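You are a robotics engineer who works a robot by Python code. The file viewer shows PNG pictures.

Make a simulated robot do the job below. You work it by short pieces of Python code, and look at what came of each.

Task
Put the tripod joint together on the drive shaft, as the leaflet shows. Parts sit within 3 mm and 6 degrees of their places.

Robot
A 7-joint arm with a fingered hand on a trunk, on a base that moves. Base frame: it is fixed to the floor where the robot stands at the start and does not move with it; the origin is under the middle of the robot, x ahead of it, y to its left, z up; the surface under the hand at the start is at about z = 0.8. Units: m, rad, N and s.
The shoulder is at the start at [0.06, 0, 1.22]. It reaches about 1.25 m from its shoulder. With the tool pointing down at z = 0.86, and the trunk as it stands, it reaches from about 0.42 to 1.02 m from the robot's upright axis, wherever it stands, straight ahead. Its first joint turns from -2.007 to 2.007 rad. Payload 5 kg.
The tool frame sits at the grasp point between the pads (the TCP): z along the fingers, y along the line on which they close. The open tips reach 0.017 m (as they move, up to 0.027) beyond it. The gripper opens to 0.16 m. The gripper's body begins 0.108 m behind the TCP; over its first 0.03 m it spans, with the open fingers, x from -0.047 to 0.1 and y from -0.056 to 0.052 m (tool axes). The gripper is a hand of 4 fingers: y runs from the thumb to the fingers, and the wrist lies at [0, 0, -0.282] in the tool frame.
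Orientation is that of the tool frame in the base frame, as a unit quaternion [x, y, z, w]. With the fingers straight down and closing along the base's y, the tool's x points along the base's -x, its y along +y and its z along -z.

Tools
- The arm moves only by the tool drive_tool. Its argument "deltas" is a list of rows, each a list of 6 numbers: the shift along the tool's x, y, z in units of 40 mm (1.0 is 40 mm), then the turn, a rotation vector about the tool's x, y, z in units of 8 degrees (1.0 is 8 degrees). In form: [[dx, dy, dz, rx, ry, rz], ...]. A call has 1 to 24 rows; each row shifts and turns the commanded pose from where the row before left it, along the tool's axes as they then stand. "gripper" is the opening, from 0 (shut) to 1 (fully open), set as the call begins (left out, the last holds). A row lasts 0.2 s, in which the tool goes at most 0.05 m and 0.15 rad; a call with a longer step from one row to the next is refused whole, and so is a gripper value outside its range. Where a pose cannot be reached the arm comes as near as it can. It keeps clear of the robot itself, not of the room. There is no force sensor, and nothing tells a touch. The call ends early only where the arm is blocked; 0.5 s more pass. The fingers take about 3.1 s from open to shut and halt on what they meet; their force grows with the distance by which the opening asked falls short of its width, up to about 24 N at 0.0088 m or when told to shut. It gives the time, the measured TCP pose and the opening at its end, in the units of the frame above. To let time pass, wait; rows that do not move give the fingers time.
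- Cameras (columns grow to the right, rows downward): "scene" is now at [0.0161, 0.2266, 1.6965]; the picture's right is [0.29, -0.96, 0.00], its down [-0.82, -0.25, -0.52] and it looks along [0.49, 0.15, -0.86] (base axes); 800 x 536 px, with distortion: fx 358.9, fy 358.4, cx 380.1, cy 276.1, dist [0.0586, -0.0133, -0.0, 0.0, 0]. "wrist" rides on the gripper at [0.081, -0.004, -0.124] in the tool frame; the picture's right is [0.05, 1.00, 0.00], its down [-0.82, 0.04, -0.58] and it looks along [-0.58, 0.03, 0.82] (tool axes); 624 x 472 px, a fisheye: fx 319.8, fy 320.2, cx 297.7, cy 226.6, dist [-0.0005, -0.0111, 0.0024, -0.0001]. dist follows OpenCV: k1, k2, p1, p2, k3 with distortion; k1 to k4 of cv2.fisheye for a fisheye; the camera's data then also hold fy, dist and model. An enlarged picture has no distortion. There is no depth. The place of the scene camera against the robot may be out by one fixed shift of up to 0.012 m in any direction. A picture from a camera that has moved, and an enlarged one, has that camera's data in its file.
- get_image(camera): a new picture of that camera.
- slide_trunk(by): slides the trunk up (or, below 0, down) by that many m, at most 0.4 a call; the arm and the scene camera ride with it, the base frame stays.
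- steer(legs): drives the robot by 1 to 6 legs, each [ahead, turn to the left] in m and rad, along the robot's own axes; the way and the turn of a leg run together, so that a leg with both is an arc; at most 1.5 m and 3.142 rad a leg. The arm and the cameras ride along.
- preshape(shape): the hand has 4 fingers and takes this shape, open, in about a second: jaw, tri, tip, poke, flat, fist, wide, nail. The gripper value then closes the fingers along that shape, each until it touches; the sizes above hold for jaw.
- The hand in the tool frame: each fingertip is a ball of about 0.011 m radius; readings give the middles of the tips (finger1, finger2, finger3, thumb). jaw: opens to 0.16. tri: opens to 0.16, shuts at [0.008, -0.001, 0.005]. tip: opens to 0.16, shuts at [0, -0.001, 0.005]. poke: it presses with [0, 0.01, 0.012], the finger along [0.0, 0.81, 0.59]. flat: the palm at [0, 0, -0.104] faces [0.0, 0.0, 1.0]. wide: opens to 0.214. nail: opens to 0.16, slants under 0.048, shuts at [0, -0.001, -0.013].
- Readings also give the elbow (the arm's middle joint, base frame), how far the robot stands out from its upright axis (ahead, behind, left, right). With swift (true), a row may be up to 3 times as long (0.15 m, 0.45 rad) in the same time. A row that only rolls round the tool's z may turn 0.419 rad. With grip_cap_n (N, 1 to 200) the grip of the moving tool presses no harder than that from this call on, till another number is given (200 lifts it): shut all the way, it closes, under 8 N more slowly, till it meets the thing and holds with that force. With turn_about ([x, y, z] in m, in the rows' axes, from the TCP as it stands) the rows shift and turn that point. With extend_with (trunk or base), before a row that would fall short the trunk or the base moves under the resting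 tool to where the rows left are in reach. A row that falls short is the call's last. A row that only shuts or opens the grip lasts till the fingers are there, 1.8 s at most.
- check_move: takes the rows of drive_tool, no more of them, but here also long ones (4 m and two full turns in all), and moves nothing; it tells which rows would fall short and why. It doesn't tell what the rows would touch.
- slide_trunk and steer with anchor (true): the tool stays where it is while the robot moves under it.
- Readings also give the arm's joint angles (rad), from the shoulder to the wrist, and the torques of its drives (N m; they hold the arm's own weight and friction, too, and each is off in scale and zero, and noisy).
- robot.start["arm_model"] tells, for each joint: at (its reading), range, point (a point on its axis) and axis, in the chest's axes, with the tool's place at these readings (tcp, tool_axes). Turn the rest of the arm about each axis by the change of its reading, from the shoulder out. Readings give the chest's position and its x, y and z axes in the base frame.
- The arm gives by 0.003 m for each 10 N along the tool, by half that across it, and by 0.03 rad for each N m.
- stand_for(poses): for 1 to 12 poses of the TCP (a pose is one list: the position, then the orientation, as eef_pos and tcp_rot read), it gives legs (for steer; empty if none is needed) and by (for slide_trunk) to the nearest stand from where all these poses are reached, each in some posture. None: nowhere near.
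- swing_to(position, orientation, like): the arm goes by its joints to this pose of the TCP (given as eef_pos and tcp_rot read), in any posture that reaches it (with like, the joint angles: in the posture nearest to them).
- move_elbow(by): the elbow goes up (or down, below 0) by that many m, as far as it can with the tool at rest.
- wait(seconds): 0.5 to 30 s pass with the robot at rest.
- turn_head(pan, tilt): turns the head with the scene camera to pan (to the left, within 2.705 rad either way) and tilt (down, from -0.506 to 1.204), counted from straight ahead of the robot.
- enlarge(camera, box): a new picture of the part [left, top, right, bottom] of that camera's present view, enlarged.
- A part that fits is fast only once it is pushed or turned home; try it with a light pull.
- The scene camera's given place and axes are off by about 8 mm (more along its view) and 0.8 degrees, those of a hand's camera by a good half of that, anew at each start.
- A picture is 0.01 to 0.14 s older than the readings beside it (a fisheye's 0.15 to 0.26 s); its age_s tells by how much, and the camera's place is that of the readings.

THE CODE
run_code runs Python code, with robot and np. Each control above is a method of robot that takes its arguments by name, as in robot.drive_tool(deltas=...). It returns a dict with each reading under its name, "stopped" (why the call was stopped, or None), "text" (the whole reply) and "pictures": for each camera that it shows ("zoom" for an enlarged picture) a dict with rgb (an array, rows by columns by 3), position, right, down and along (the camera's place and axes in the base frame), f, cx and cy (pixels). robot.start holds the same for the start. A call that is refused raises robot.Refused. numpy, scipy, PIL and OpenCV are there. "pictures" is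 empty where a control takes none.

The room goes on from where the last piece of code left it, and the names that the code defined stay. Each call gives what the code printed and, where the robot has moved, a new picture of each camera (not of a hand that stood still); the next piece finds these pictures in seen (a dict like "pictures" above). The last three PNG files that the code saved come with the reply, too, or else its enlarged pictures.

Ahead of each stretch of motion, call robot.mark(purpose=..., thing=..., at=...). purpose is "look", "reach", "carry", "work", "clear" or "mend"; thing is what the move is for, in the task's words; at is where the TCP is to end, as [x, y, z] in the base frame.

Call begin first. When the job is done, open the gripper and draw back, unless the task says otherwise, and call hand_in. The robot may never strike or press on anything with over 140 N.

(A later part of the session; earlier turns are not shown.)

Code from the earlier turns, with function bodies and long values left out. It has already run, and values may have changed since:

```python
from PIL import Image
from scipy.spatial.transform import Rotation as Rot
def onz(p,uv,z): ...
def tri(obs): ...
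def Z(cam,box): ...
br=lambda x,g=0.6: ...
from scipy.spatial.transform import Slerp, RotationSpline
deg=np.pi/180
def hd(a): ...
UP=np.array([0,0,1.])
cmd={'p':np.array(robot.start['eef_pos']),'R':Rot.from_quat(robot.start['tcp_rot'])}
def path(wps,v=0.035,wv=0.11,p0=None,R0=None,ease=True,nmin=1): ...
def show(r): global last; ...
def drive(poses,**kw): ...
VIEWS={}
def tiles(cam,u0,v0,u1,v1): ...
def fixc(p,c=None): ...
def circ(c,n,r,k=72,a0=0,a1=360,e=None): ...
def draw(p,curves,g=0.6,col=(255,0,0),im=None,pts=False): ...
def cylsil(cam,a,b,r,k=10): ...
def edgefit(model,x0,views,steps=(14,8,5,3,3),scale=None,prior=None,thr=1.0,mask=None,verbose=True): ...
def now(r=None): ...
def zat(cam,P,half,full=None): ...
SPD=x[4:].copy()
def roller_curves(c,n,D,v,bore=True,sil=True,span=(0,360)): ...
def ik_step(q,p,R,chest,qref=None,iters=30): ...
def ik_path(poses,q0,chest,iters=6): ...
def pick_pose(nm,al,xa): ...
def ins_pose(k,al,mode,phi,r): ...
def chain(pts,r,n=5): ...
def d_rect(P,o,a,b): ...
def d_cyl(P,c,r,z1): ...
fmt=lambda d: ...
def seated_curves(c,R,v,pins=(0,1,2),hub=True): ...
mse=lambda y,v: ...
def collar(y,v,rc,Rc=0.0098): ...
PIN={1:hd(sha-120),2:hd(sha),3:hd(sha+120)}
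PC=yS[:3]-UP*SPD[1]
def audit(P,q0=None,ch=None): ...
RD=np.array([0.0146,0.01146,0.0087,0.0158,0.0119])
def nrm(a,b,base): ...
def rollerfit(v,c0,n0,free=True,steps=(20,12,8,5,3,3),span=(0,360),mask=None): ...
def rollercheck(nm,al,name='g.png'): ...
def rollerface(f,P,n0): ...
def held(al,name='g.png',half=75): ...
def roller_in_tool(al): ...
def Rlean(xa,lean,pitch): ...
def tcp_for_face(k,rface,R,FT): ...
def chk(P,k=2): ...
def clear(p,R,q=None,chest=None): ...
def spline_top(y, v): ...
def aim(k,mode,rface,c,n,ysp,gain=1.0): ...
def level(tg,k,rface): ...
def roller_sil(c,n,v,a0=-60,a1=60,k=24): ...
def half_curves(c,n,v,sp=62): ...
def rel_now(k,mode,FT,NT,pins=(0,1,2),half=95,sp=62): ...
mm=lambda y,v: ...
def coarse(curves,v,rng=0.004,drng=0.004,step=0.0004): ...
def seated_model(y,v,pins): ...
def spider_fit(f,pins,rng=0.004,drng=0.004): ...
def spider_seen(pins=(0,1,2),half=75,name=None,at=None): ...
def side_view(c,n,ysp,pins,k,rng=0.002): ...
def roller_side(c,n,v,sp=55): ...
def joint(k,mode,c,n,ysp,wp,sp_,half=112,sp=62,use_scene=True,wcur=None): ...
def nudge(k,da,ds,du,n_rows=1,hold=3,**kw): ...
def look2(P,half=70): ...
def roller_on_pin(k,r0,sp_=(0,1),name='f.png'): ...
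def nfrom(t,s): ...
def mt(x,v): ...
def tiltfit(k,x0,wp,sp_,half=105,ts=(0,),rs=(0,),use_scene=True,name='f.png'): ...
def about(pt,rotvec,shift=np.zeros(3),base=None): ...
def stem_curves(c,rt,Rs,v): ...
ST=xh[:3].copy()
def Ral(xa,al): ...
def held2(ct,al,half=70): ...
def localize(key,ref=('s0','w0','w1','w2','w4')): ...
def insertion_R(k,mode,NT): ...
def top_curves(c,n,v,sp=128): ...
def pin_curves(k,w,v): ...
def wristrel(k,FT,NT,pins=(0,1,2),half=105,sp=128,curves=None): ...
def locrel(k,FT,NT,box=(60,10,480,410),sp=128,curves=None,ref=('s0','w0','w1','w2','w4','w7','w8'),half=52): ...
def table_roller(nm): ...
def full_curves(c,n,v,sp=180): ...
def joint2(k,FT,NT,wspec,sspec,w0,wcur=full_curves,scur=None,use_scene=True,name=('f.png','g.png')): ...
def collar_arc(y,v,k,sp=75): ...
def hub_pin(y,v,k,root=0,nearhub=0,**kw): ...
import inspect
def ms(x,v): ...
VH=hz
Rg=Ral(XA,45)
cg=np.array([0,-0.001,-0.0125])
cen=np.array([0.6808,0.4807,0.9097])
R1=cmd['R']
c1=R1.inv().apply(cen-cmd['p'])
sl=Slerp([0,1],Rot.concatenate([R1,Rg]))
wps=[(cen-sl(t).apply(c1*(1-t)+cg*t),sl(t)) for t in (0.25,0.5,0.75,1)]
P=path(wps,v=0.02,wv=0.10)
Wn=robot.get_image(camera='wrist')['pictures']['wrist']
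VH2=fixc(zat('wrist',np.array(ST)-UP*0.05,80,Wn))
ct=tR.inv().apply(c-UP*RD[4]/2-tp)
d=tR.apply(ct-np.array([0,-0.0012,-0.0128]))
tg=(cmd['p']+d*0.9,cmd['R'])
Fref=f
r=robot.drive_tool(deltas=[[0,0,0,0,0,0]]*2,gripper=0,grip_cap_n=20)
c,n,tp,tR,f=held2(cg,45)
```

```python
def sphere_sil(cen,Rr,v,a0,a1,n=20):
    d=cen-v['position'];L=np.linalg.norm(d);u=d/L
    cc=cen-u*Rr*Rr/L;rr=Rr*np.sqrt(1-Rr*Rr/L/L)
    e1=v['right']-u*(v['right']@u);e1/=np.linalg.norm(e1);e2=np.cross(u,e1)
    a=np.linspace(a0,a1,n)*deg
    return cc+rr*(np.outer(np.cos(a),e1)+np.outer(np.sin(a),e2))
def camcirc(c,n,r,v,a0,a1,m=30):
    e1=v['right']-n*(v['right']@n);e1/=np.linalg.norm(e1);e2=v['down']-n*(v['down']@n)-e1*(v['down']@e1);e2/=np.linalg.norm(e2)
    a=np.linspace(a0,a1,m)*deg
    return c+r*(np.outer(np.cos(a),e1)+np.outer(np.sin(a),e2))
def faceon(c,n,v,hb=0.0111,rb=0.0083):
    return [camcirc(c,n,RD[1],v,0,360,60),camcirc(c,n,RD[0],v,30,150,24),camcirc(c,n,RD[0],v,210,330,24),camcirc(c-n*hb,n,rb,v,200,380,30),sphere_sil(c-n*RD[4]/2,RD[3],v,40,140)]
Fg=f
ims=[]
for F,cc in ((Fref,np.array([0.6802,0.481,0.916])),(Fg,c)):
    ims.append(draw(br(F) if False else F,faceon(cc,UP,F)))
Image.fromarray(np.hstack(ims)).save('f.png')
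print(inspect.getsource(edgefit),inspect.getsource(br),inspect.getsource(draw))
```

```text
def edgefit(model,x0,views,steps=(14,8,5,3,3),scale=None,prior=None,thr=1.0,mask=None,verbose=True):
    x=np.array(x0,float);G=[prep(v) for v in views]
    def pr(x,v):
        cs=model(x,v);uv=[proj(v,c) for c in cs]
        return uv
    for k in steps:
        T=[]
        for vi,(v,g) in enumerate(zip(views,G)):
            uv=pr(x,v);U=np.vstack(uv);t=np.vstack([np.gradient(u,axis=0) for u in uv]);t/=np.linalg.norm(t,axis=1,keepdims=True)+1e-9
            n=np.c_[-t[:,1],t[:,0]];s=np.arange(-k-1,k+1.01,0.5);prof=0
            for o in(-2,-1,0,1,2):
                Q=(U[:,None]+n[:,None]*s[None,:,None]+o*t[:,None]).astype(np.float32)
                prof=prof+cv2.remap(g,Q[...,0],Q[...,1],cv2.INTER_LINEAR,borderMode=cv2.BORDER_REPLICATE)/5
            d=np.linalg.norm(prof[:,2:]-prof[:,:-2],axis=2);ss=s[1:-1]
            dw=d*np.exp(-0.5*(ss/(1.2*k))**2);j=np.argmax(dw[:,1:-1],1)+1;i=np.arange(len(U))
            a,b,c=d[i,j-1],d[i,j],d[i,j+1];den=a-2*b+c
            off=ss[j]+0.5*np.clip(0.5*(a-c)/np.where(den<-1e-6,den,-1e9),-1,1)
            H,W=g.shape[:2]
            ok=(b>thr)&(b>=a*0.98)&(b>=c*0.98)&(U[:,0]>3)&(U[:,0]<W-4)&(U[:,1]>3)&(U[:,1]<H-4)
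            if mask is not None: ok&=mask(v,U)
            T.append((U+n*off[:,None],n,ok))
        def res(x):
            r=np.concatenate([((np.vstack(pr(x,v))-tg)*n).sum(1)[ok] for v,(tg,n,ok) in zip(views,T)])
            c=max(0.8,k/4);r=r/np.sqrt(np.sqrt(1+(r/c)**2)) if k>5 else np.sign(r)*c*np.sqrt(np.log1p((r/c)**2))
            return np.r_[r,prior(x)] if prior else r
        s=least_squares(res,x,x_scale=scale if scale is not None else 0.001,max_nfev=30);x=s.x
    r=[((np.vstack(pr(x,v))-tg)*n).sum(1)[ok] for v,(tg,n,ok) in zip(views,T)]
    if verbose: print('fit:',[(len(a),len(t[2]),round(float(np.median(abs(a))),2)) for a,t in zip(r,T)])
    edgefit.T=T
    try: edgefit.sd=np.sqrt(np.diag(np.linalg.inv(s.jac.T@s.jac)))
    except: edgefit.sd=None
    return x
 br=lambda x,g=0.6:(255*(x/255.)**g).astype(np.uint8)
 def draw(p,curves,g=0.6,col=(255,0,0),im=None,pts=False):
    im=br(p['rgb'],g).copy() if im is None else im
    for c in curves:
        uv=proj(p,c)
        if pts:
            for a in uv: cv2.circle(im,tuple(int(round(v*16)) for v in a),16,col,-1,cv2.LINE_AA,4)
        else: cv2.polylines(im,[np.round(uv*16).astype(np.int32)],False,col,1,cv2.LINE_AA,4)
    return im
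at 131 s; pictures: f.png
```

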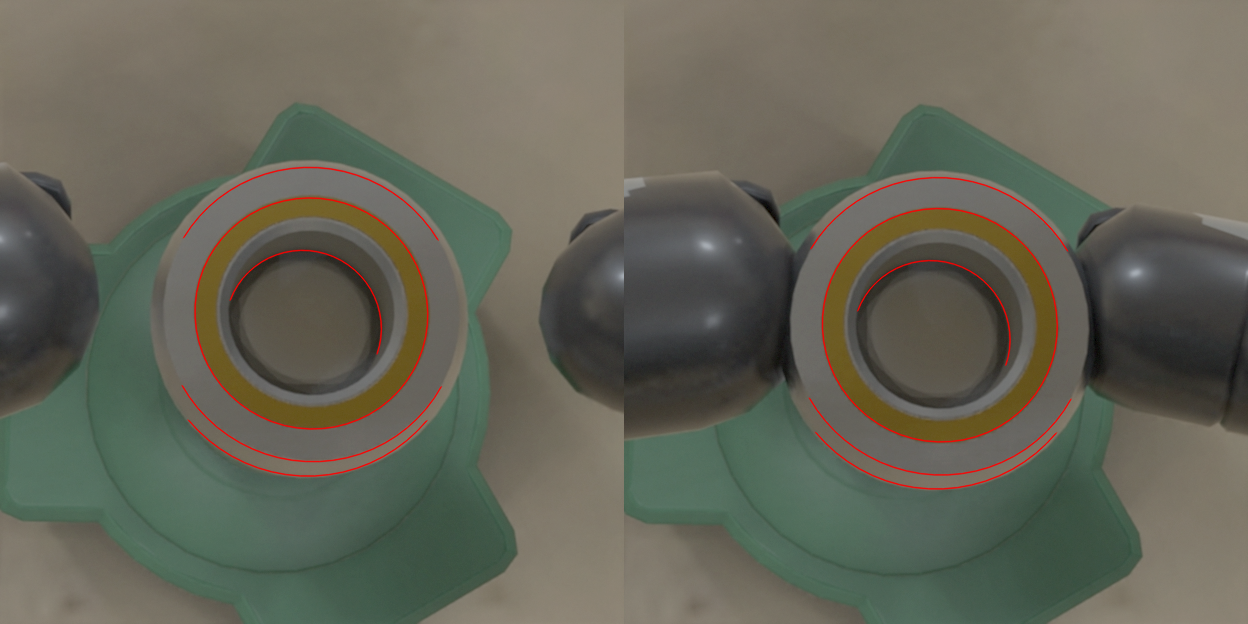

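```python
def heldface(FT,NT,half=60,save='g.png'):
    Wn,tp,tR=now();c0=tp+tR.apply(FT);n0=tR.apply(NT);wz=fixc(zat('wrist',c0,half,Wn))
    c0=c0+coarse(faceon(c0,n0,wz)[:3],wz,0.002,0.001,0.0002)
    mr=lambda x,v:faceon(x[:3],nrm(x[3],x[4],n0),v)
    x=edgefit(mr,np.r_[c0,0,0],[wz],steps=(6,4,3,3),scale=np.r_[[.001]*3,.05,.05]);nn=nrm(x[3],x[4],n0)
    F=tR.inv().apply(x[:3]-tp);N=tR.inv().apply(nn);print('FT',F*1e3,'alpha',np.arctan2(N[0],-N[2])/deg,'side',np.arcsin(N[1])/deg)
    if save: Image.fromarray(draw(wz,mr(x,wz))).save(save)
    return F,N,x[:3],nn,tp,tR,Wn
FT,NT,*_=heldface(tR.inv().apply(c-tp),tR.inv().apply(UP))
def R_under(k,NT):
    nw=PIN[k];yt=np.array([0,1.,0]);yt=yt-NT*(yt@NT);yt/=np.linalg.norm(yt);yw=np.cross(nw,UP)
    return Rot.from_matrix(np.array([nw,yw,np.cross(nw,yw)]).T@np.array([NT,yt,np.cross(NT,yt)]))
Ri=R_under(1,NT);print((Ri*ins_pose(1,45,1,0,0.05)[1].inv()).magnitude()/deg)
pi_=tcp_for_face(1,0.0346+0.012+RD[4],Ri,FT)+UP*0.001
p0=cmd['p'].copy();sl=Slerp([0,1],Rot.concatenate([cmd['R'],Ri]))
wps=[(p0+UP*0.015,cmd['R']),(p0+UP*0.04+[-0.005,0.005,0],sl(0.04)),(np.array([0.585,0.585,1.0]),sl(0.52)),(pi_+PIN[1]*0.035+[0.01,0,0.003],sl(0.93)),(pi_,Ri)]
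P=path(wps,v=0.032,wv=0.125);Q=audit(P);print(chk(P));print(np.array([p for p,_ in P]).round(3))
```

```text
cam-derived tcp [0.6796 0.4901 0.9012] err mm [-0.5319 -1.576  -0.9966] rot err [ 0.0976 -0.1245 -0.0237]
fit: [(134, 158, 0.4)]
FT [  4.2677  -0.7081 -18.992 ] alpha 45.14890210059008 side 1.0195045836966334
1.0303207494458368
rows 17 min clear leaf 88 strut 156 table 82 shaft 24 pins 11 hous -9 ik err 0.0 q end [-1.17  1.15 -0.42  1.04  0.31  1.8   1.4 ] max|q| [1.18 1.18 0.52 1.63 1.27 1.81 1.4 ]
every row is in reach
[[0.68  0.492 0.916]
 [0.676 0.496 0.941]
 [0.667 0.507 0.957]
 [0.655 0.522 0.97 ]
 [0.643 0.539 0.981]
 [0.629 0.555 0.989]
 [0.614 0.569 0.995]
 [0.599 0.58  0.999]
 [0.584 0.585 1.   ]
 [0.568 0.588 0.999]
 [0.55  0.59  0.998]
 [0.53  0.592 0.995]
 [0.509 0.593 0.992]
 [0.485 0.594 0.989]
 [0.458 0.593 0.986]
 [0.44  0.576 0.984]
 [0.432 0.566 0.984]]
at 131 s; pictures: scene, wrist, g.png
```

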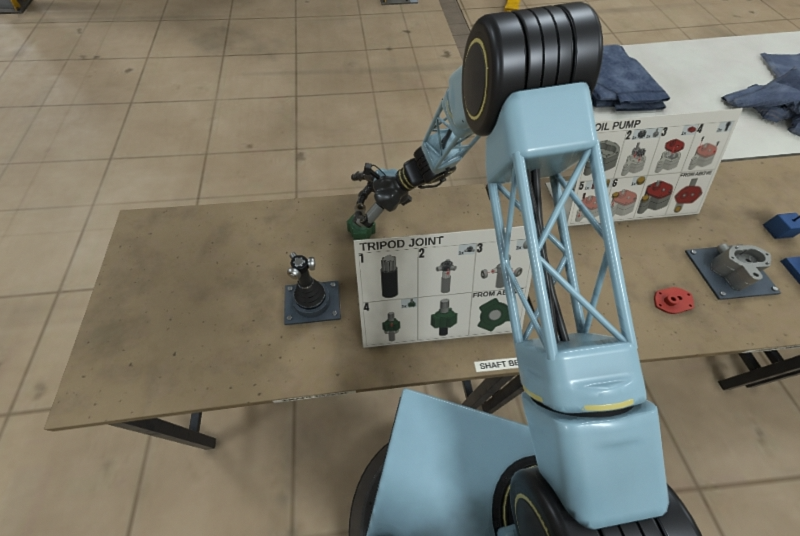

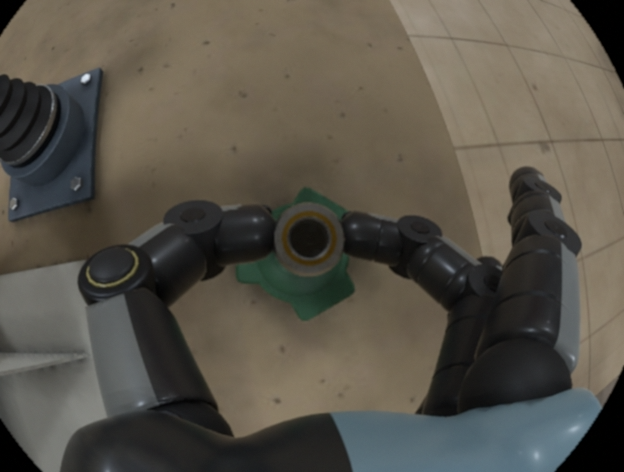

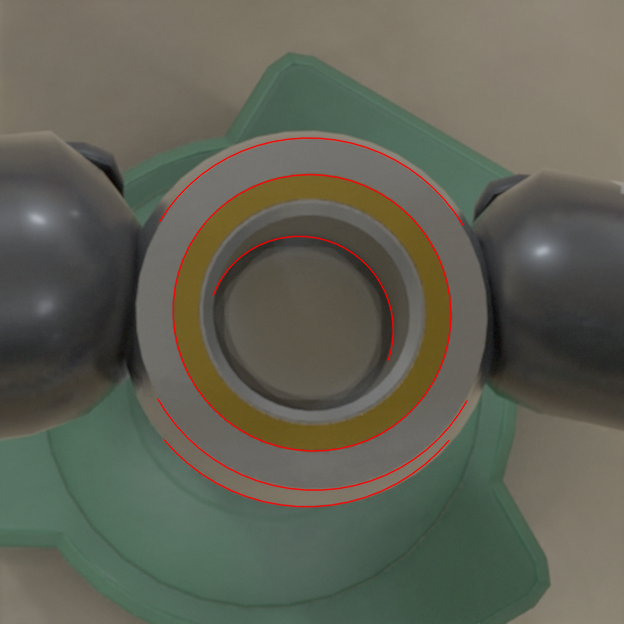

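```python
pe,Re=P[-1];pp,Rp=P[-2]
P2=P[:-1]+[(pe+(pp-pe)*0.45,Re),(pe+(pp-pe)*0.12,Re),(pe,Re)]
P2=[(p0+UP*0.005,cmd['R'])]+P2
robot.mark(purpose='carry',thing='third roller',at=[float(a) for a in tcp_for_face(1,0.033,Ri,FT)])
r=drive(P2+[P2[-1]]*3)
FT2,NT2,cf,nf,tp,tR,Wn=heldface(FT,NT)
sv=Z('scene',[272,232,345,285]);Image.fromarray(br(sv['rgb'])).save('f.png')
```

```text
t 136.1 stopped None pos [0.4326 0.5654 0.9831] err mm [ 0.1255 -1.0864 -0.55  ] rot err deg [0.0354 0.1587 0.1745] open 0.0253
 tips [[0.0299, 0.0951, 0.0041], [-0.0003, 0.0223, -0.012], [-0.0302, 0.0956, 0.0057], [0.0004, -0.0268, -0.0146]]
 q [-1.278, 1.213, -0.668, 1.035, 0.48, 1.852, 1.278] tau [0.02, -34.47, -5.69, -12.08, -0.85, 1.16, -0.03] elbow [0.2218, 0.4502, 1.365] chest [-0.0005, 0.0008, 1.2187]
 cam-derived tcp [0.433  0.5669 0.9825] err mm [ 0.5677  0.4236 -1.1909] rot err [-0.0596  0.0736  0.0596]
fit: [(132, 158, 0.62)]
FT [  4.3765  -0.67   -18.5761] alpha 46.223478816268624 side 1.1281766915885363
at 136 s; pictures: scene, wrist, g.png, f.png
```

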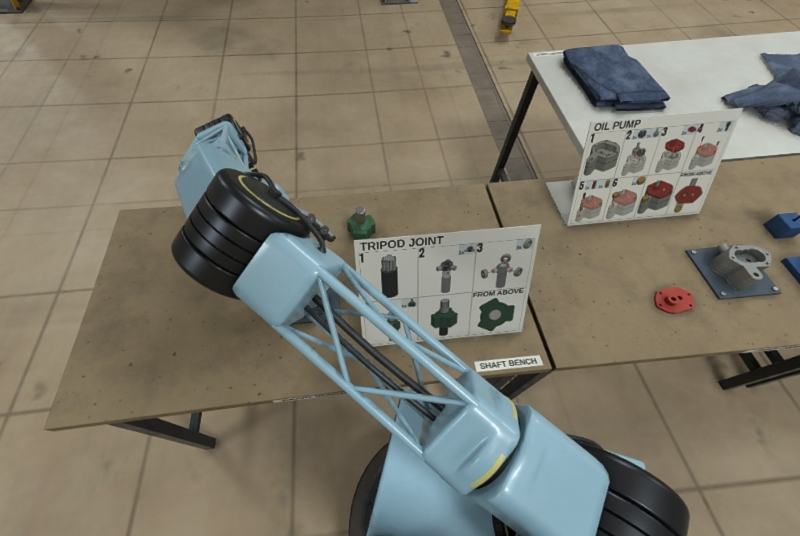

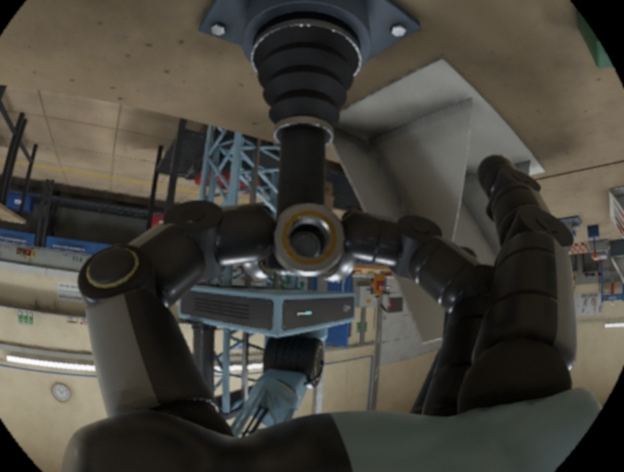

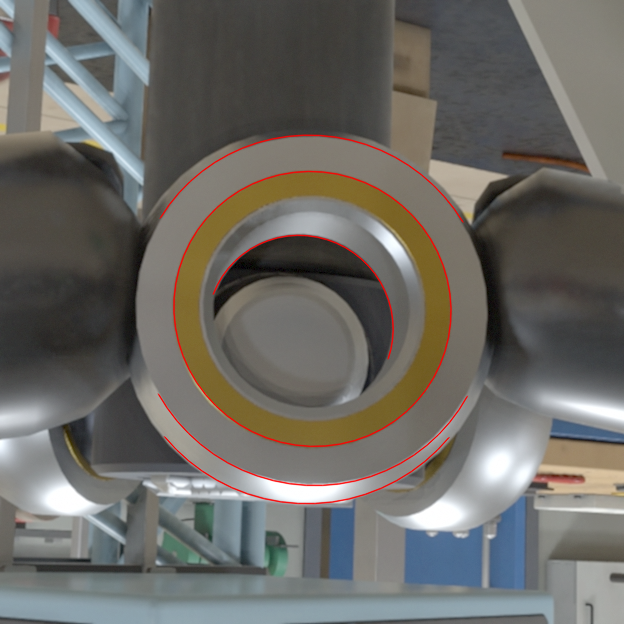

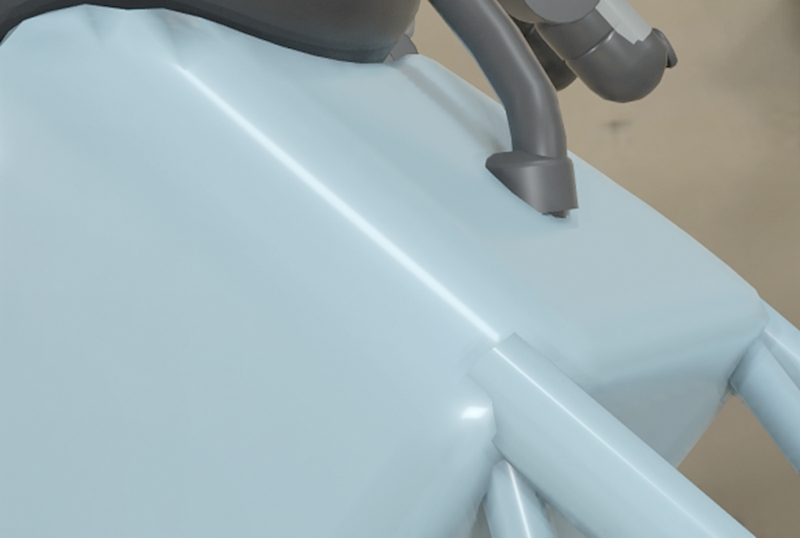

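```python
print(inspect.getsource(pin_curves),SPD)
wz=fixc(zat('wrist',cf,40,Wn))
tip=PC+PIN[1]*0.0346
def pinc(t,v,e=PIN[1],a=(150,400)): return [camcirc(t-e*0.0008,e,0.00796,v,*a,40),camcirc(t,e,0.00716,v,*a,40)]
t0=tip+coarse(pinc(tip,wz),wz,0.003,0.0002,0.0002);print((t0-tip)*1e3)
Image.fromarray(np.hstack([br(wz['rgb']),draw(wz,pinc(t0,wz))])).save('f.png')
```

```text
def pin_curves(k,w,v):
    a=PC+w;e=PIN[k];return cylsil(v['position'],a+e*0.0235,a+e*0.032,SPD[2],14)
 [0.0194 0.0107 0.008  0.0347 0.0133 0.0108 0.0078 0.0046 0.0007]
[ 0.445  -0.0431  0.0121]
at 136 s; pictures: f.png
```

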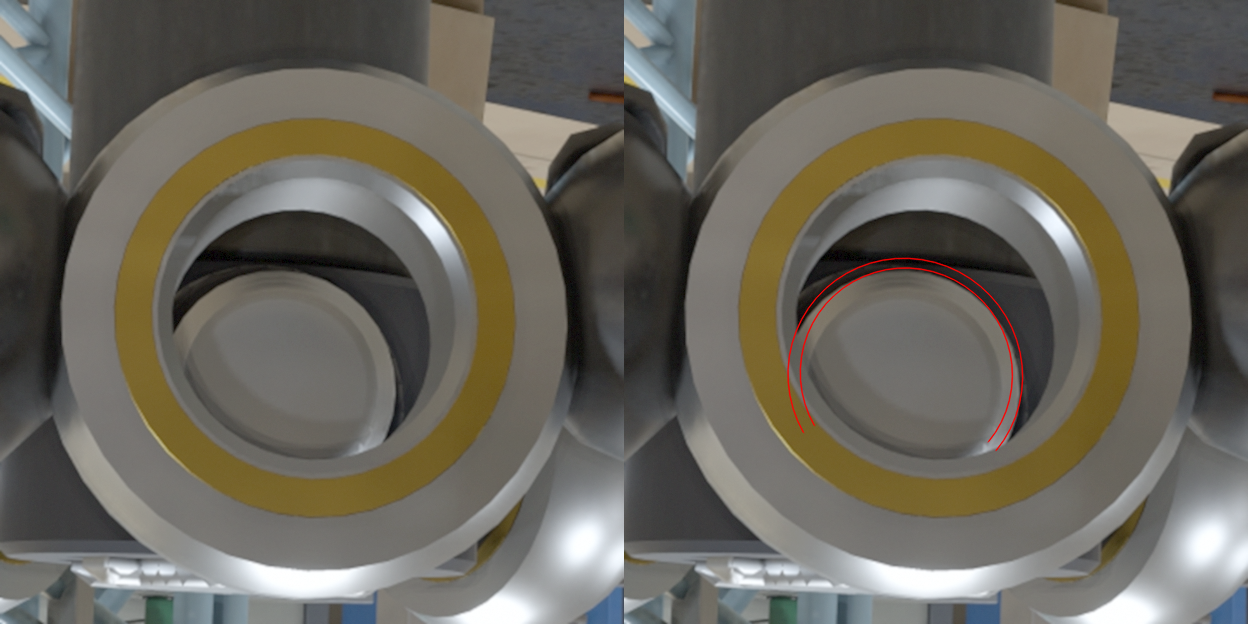

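```python
e1=PIN[1];sd=np.cross(UP,e1)
def pin2(x,v,ao=(200,385),ai=(170,400)):
    t=tip+sd*x[0]+UP*x[1]
    return [camcirc(t-e1*0.0014,e1,x[2],v,*ao,40),camcirc(t,e1,x[3],v,*ai,40)]
dz=t0-tip
x=edgefit(pin2,np.r_[dz@sd,dz[2]+0.0005,0.0078,0.0064],[wz],steps=(8,6,4,3,3),scale=np.r_[[.001]*4]);print(x*1e3)
tp1=tip+sd*x[0]+UP*x[1]
inner=cf-nf*RD[4]
for nm,q in (('outer',cf),('inner',inner)):
    rel=q-tp1;print(nm,'gap along %.2f side %.2f up %.2f'%(rel@e1*1e3,rel@sd*1e3,rel[2]*1e3))
print('tilt side %.2f up %.2f'%(np.arcsin(nf@sd)/deg,np.arcsin(nf[2])/deg))
Image.fromarray(draw(wz,pin2(x,wz))).save('f.png')
big=fixc(zat('wrist',PC,110,Wn));w=tp1-tip
cv_=[]
for k in (2,3):
    for rr in (0.0211,0.033): cv_.append(circ(PC+w+PIN[k]*rr,PIN[k],RD[0],40,-180,180,e=UP))
cv_+=[circ(PC+w+UP*0.0107,UP,0.0187,60,-180,180,e=e1)]+cylsil(big['position'],PC+w-UP*0.02,PC+w-UP*0.07,0.0165,10)
Image.fromarray(draw(big,cv_)).save('g.png')
```

```text
fit: [(72, 80, 0.2)]
[-0.2793  0.7659  7.9911  6.5466]
outer gap along 24.38 side 0.05 up -1.35
inner gap along 12.48 side 0.06 up -1.11
tilt side -0.05 up -1.17
at 136 s; pictures: f.png, g.png
```

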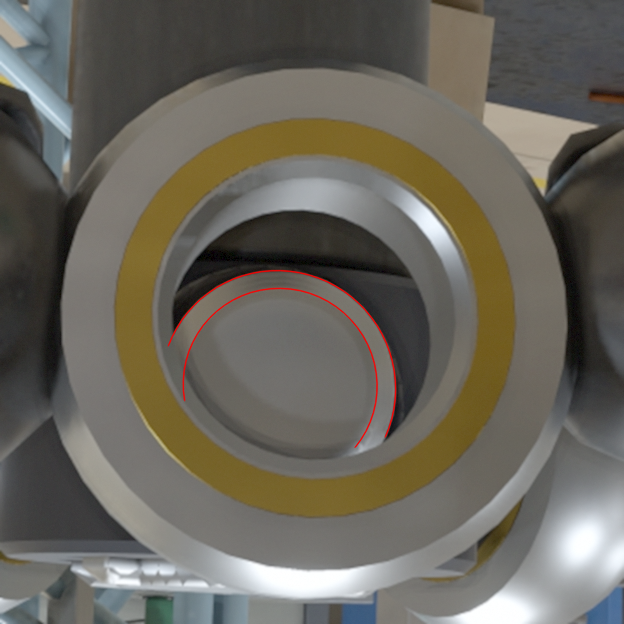

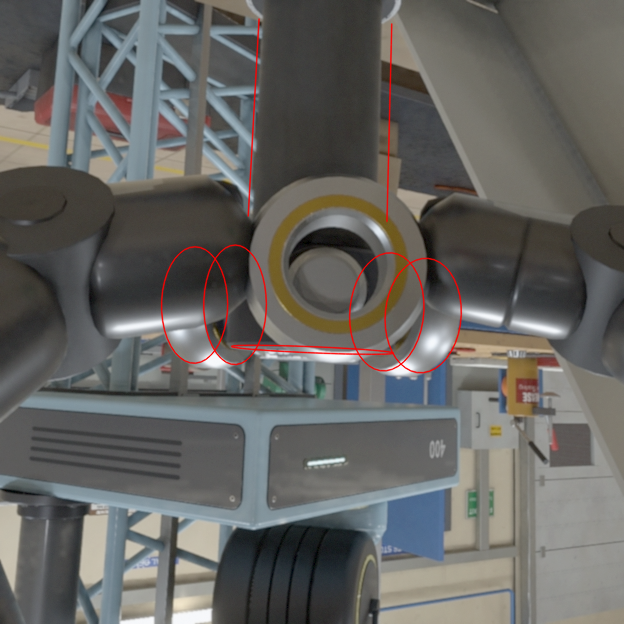

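```python
def bore_look(FT,NT):
    F,N,cf,nf,tp,tR,Wn=heldface(FT,NT,half=42,save=None)
    wz=fixc(zat('wrist',cf,42,Wn))
    g=bore_look.x
    m=lambda x,v:pin2(np.r_[x,0.00799,0.00655],v,ao=bore_look.ao)
    t=tip+sd*g[0]+UP*g[1];dz=coarse(m(g,wz),wz,0.002,0.0002,0.0002)
    x=edgefit(m,g+[dz@sd,dz[2]],[wz],steps=(6,4,3,3),scale=np.r_[[.001]*2]);bore_look.x=x
    t=tip+sd*x[0]+UP*x[1]
    for nm,q in (('outer',cf),('inner',cf-nf*RD[4])):
        rel=q-t;print(nm,'gap along %.2f side %.2f up %.2f'%(rel@e1*1e3,rel@sd*1e3,rel[2]*1e3))
    print('tilt side %.2f up %.2f'%(np.arcsin(nf@sd)/deg,np.arcsin(nf[2])/deg),'pin shift',x*1e3)
    Image.fromarray(np.hstack([br(wz['rgb']),draw(wz,m(x,wz)+faceon(cf,nf,wz))])).save('f.png')
    return F,N,cf,nf,tp,tR,rel
bore_look.x=x[:2].copy();bore_look.ao=(200,385)
off=cmd['p']-tp
tg=about(inner+off,np.cross(nf,e1)*0.8,-e1*0.0095+UP*0.0011)
m=about(inner+off,np.cross(nf,e1)*0.8,-e1*0.005+UP*0.0011)
r=drive([about(inner+off,np.cross(nf,e1)*0.5,-e1*0.002+UP*0.0007),m,about(inner+off,np.cross(nf,e1)*0.8,-e1*0.008+UP*0.0011)]+[tg]*4)
FT3,NT3,cf,nf,tp,tR,rel=bore_look(FT2,NT2)
```

```text
t 137.6 stopped None pos [0.4283 0.5595 0.9835] err mm [ 1.3903  0.5038 -1.1812] rot err deg [-0.2022  0.0444  0.2333] open 0.0251
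 tips [[0.0299, 0.0951, 0.0041], [-0.0003, 0.0223, -0.012], [-0.0302, 0.0956, 0.0057], [0.0004, -0.0268, -0.0146]]
 q [-1.297, 1.187, -0.672, 1.094, 0.476, 1.813, 1.267] tau [0.74, -33.92, -5.08, -11.9, -0.97, 1.06, 0.01] elbow [0.2143, 0.4489, 1.3764] chest [-0.0005, 0.0008, 1.2187]
 cam-derived tcp [0.4272 0.5597 0.9842] err mm [ 0.3087  0.655  -0.4912] rot err [-0.1518 -0.0022  0.0339]
fit: [(113, 158, 0.39)]
FT [  4.6618  -0.8063 -18.8698] alpha 45.83863605995372 side 0.8994366072126896
fit: [(71, 80, 0.19)]
outer gap along 15.32 side -0.18 up -0.55
inner gap along 3.42 side -0.22 up -0.58
tilt side 0.19 up 0.12 pin shift [0.4547 1.9579]
at 138 s; pictures: scene, wrist, f.png
```

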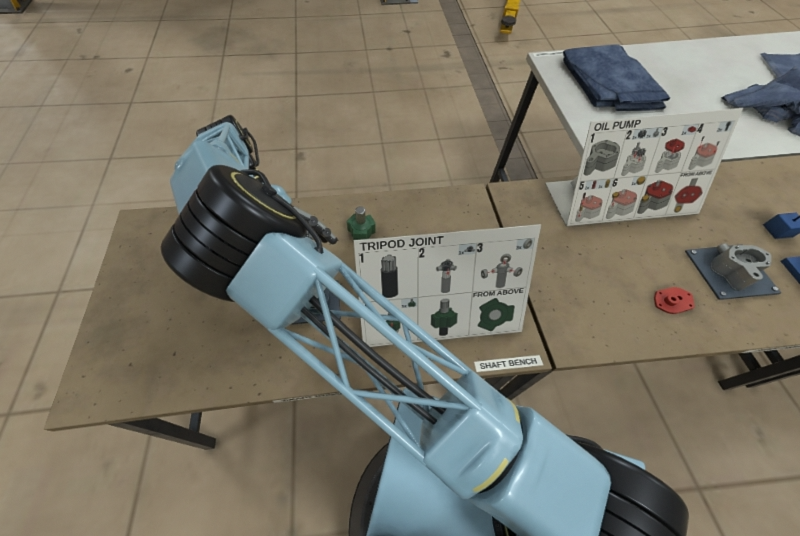

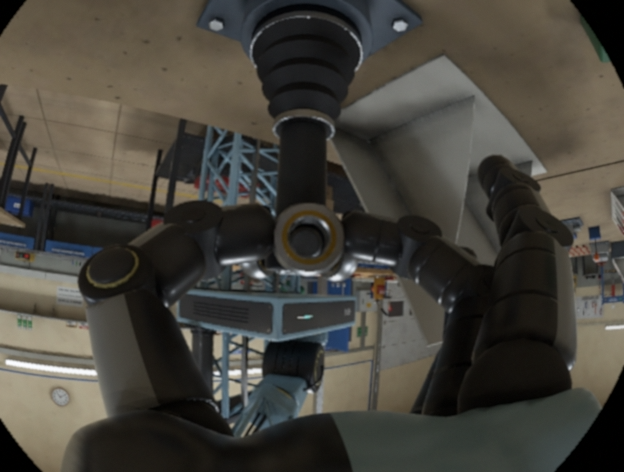

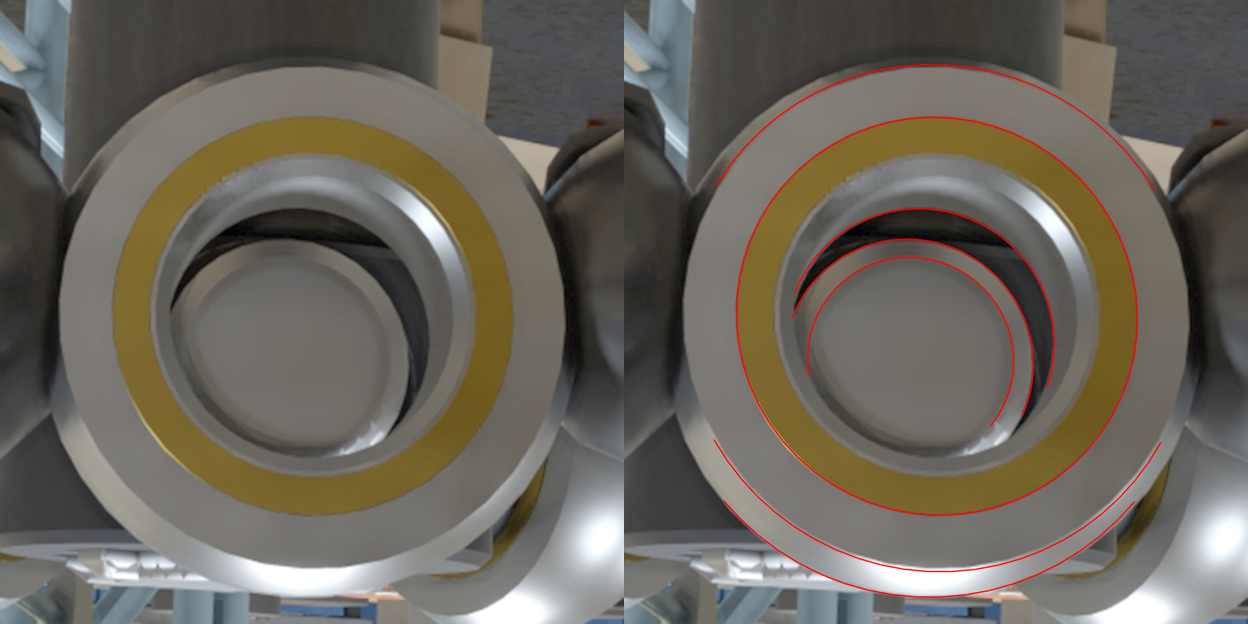

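```python
robot.mark(purpose='work',thing='third roller',at=[float(a) for a in tcp_for_face(1,0.033,cmd['R'],FT)])
p0=cmd['p'].copy();lat=sd*0.0002+UP*0.0006
P=[(p0+lat-e1*a,cmd['R']) for a in (0.0015,0.0035,0.0055,0.007,0.0085)]
r=drive(P+[P[-1]]*3)
bore_look.ao=(200,385)
F4,N4,cf,nf,tp,tR,Wn=heldface(FT3,NT3,half=42)
print('outer face r',(cf-PC)@e1*1e3)
```

```text
t 139.3 stopped None pos [0.4227 0.5499 0.9848] err mm [ 1.0221 -2.3941 -0.4812] rot err deg [-0.2022  0.0444  0.2333] open 0.0251
 tips [[0.0299, 0.0951, 0.0041], [-0.0003, 0.0223, -0.012], [-0.0302, 0.0956, 0.0057], [0.0004, -0.0268, -0.0146]]
 q [-1.309, 1.169, -0.674, 1.136, 0.471, 1.792, 1.26] tau [-0.01, -34.19, -5.46, -11.77, -1.06, 1.12, 0.1] elbow [0.2086, 0.4497, 1.3833] chest [-0.0005, 0.0008, 1.2187]
 cam-derived tcp [0.4228 0.5526 0.9832] err mm [ 1.1179  0.3329 -2.0725] rot err [-0.1675 -0.0123  0.1158]
fit: [(108, 158, 0.54)]
FT [  4.5233  -0.883  -18.5672] alpha 47.406918306206336 side 0.6318153455673223
outer face r 41.33637627180716
at 139 s; pictures: scene, wrist, g.png
```

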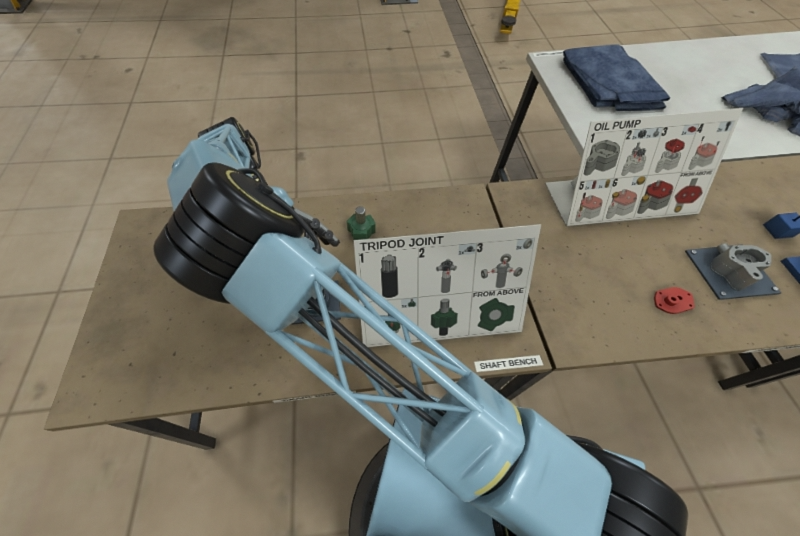

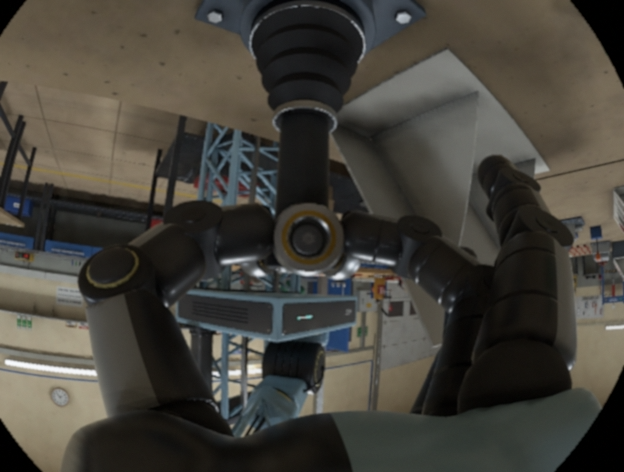

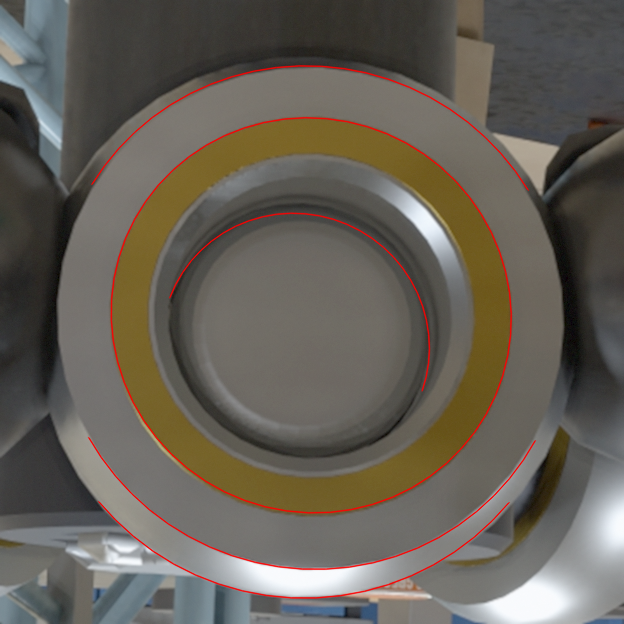

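```python
r=nudge(1,-0.0105,0,0.0002,n_rows=6,hold=3)
F4,N4,cf,nf,tp,tR,Wn=heldface(FT3,NT3,half=42)
print('outer face r',(cf-PC)@e1*1e3)
Image.fromarray(br(zat('wrist',PC,90,Wn)['rgb'])).save('f.png')
```

```text
t 141.2 stopped None pos [0.4182 0.5446 0.9847] err mm [ 2.7866  0.7324 -0.7812] rot err deg [-0.2232  0.2243  0.0128] open 0.0254
 tips [[0.0299, 0.0951, 0.0041], [-0.0002, 0.0221, -0.0133], [-0.0302, 0.0956, 0.0057], [0.0004, -0.0268, -0.0146]]
 q [-1.319, 1.154, -0.674, 1.175, 0.468, 1.775, 1.255] tau [-0.14, -32.4, -6.4, -10.02, -1.65, 2.12, 0.0] elbow [0.2055, 0.446, 1.3888] chest [-0.0003, 0.0012, 1.2187]
 cam-derived tcp [0.4159 0.5452 0.9844] err mm [ 0.5186  1.319  -1.0364] rot err [-0.3533  0.0213 -0.0011]
fit: [(107, 158, 0.67)]
FT [  5.0551  -0.7497 -19.1085] alpha 48.81426410885788 side 1.6158403858896226
outer face r 32.06364562262732
at 141 s; pictures: scene, wrist, g.png, f.png
```

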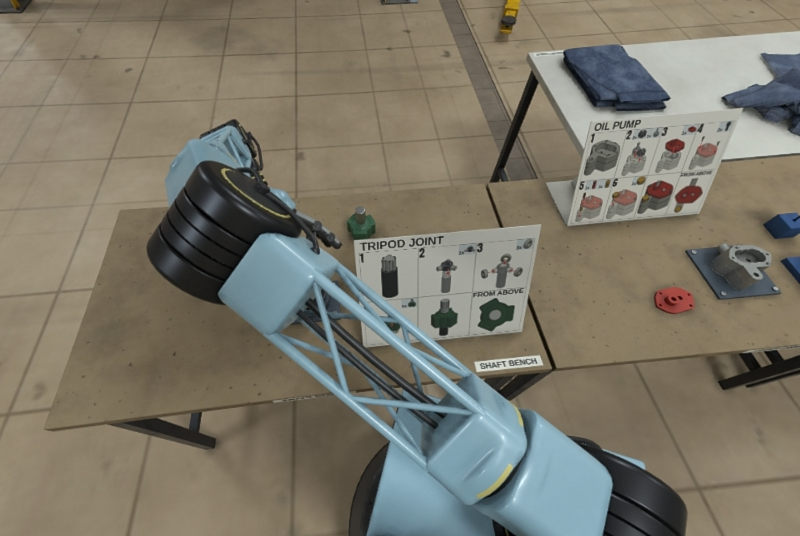

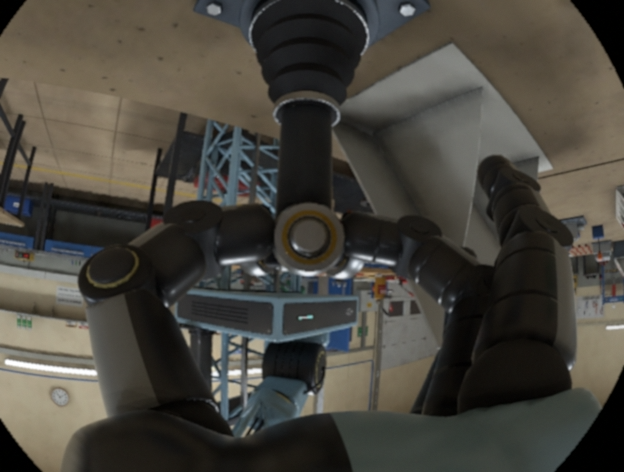

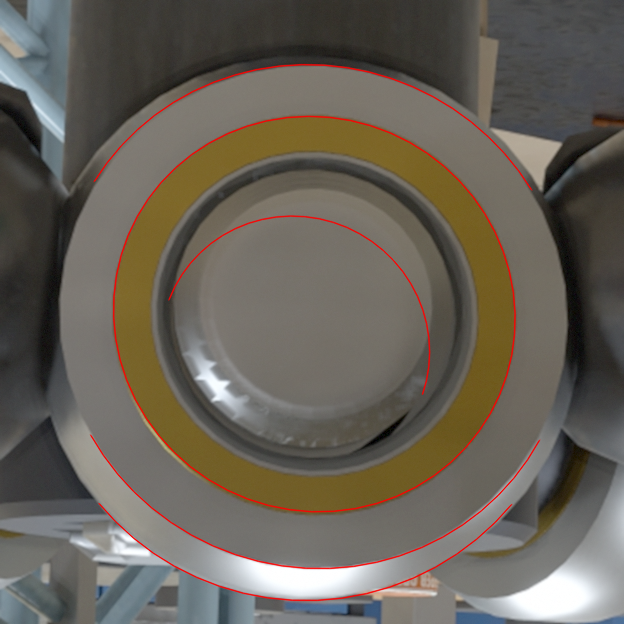

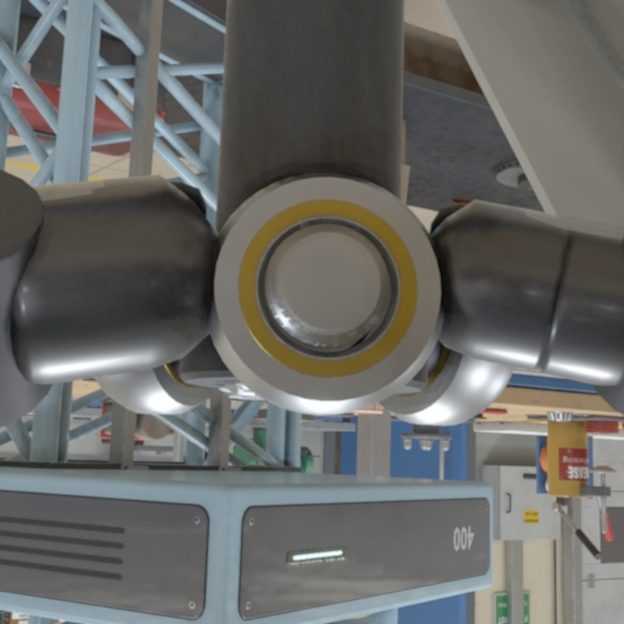

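```python
print(list(VIEWS.keys()))
def hpts(x):
    cx,cy,yaw,hw,ro,zt,rb=x[:7];out=[]
    for k in range(3):
        e=hd(yaw/deg+120*k);s=np.cross(UP,e);c0=np.array([cx,cy,zt])
        out.append((c0,e,s))
    return out
def line(a,b,n=12): return a+np.linspace(0,1,n)[:,None]*(b-a)
def hcurves(x,v):
    cx,cy,yaw,hw,ro,zt,rb=x[:7];out=[]
    for c0,e,s in hpts(x):
        ri=np.sqrt(rb*rb-hw*hw)
        out+=[line(c0+e*ro-s*(hw-0.003),c0+e*ro+s*(hw-0.003),16),line(c0+e*(ri+0.001)+s*hw,c0+e*(ro-0.003)+s*hw,6),line(c0+e*(ri+0.001)-s*hw,c0+e*(ro-0.003)-s*hw,6)]
        a0=np.arcsin(hw/rb)+0.05;a=np.linspace(a0,120*deg-a0,12);out.append(c0+rb*(np.outer(np.cos(a),e)+np.outer(np.sin(a),s)))
    return out
# corners picked in the two views
def pk(v,uv,z): return onz(v,uv,z)
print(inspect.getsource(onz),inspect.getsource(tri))
A=[(122,258),(128,413),(335,140),(484,250),(449,455)]
B=[(68,410),(333,57),(513,172),(516,445),(328,559)]
for z in (0.84,0.845,0.85):
    print(z,np.array([onz(VH,u,z) for u in A])[:,:2].round(4).tolist());print('   ',np.array([onz(VH2,u,z) for u in B])[:,:2].round(4).tolist())
lf=robot.enlarge(camera='scene',box=[352,222,545,352])['pictures']['zoom']
Image.fromarray(lf['rgb']).save('f.png')
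```

```text
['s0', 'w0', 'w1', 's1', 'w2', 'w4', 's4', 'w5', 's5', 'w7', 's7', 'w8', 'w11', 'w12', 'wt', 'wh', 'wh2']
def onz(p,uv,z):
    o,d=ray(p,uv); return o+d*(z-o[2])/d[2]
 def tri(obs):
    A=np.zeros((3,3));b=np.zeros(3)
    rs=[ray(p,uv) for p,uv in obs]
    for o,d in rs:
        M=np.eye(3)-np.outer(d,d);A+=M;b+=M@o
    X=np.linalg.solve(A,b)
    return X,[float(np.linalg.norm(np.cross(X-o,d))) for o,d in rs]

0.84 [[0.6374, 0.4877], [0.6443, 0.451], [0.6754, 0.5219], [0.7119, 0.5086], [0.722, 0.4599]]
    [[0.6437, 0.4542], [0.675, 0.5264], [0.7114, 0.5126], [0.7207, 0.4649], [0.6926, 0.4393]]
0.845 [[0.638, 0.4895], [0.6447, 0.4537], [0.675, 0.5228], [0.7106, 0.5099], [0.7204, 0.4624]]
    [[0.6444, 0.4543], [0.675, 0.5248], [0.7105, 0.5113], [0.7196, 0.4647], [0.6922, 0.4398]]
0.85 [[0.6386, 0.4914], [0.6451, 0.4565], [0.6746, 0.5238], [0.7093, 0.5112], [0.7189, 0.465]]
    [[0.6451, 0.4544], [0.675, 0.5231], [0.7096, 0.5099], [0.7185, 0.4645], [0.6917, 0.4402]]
at 141 s; pictures: f.png
```

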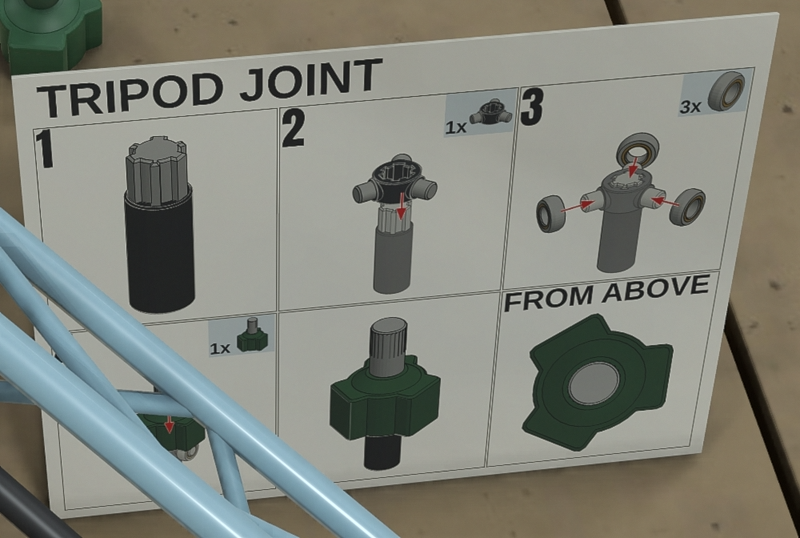

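```python
x0=np.r_[0.6805,0.4803,70.3*deg,0.0195,0.0403,0.845,0.0335]
ims=[];res=[]
for v in (VH,VH2):
    def mk(v,U): 
        g=v['rgb'].astype(int);U=np.clip(U.round().astype(int),4,619);ok=np.zeros(len(U),bool)
        for dx,dy in ((-4,0),(4,0),(0,4),(0,-4)):
            p=g[U[:,1]+dy,U[:,0]+dx];ok|=(p[:,1]>p[:,0]*1.25)
        return ok
    x=edgefit(hcurves,x0,[v],steps=(8,6,4,3),scale=np.r_[.001,.001,.02,.001,.001,.001,.001],prior=lambda x:np.r_[(x[5]-0.845)/0.0001],mask=mk)
    print(x[:2],x[2]/deg,x[3:]*1e3);ims.append(draw(v,hcurves(x,v)));res.append(x)
Image.fromarray(np.hstack(ims)).save('f.png')
```

```text
fit: [(88, 120, 0.53)]
[0.6799 0.4798] 71.96734441268867 [ 20.5315  40.2098 845.      32.2082]
fit: [(43, 120, 0.12)]
[0.6803 0.4807] 71.31461984716371 [ 19.7888  40.9749 845.      33.4765]
at 141 s; pictures: f.png
```

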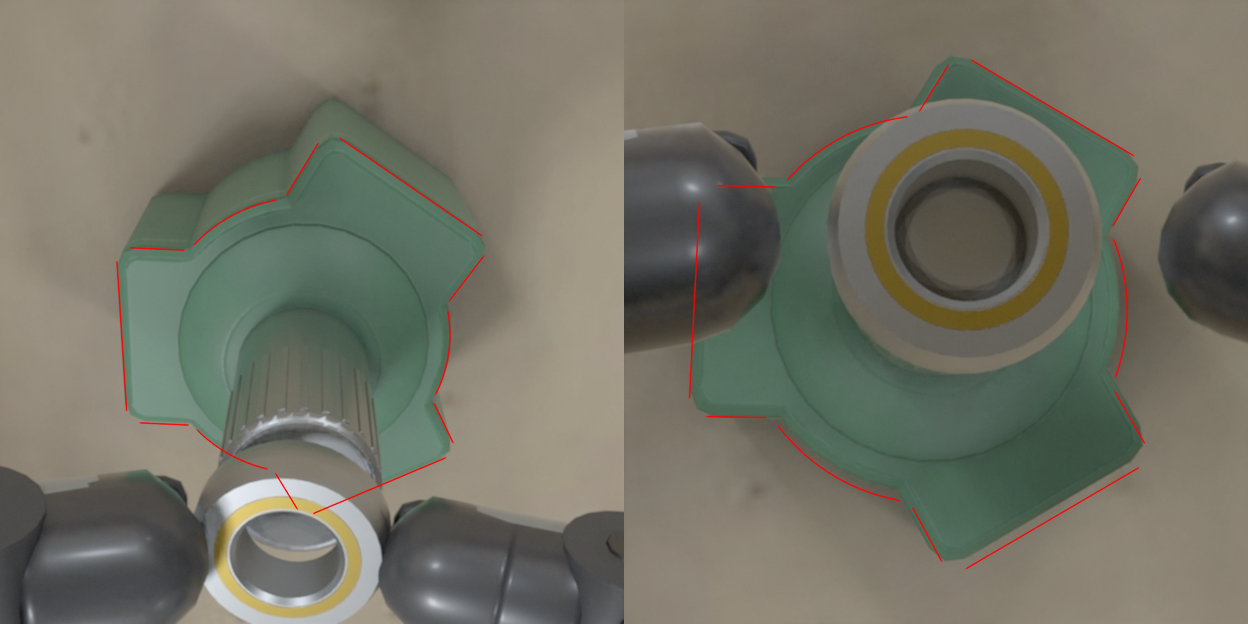

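```python
p0=cmd['p'].copy();pb=p0+e1*0.045+UP*0.03
robot.mark(purpose='clear',thing='third roller',at=[float(a) for a in pb])
r=drive([(p0+e1*0.0008,cmd['R'])]+[(p0+e1*0.0012,cmd['R'])]*5,gripper=0.29,grip_cap_n=200)
Wn=robot.get_image(camera='wrist')['pictures']['wrist']
Image.fromarray(br(zat('wrist',PC,90,Wn)['rgb'])).save('f.png')
```

```text
t 143.6 stopped None pos [0.4163 0.5441 0.9848] err mm [ 0.1707 -0.7307 -0.6812] rot err deg [-0.2309  0.1008  0.1649] open 0.0486
 tips [[0.03, 0.1237, -0.0151], [0.0, 0.0339, -0.0115], [-0.0299, 0.1249, -0.0146], [-0.0005, -0.0369, -0.0139]]
 q [-1.321, 1.152, -0.674, 1.176, 0.468, 1.773, 1.253] tau [-0.78, -33.22, -5.69, -10.76, -1.08, 1.01, 0.18] elbow [0.1996, 0.4508, 1.3913] chest [-0.0005, 0.0008, 1.2187]
at 144 s; pictures: scene, wrist, f.png
```

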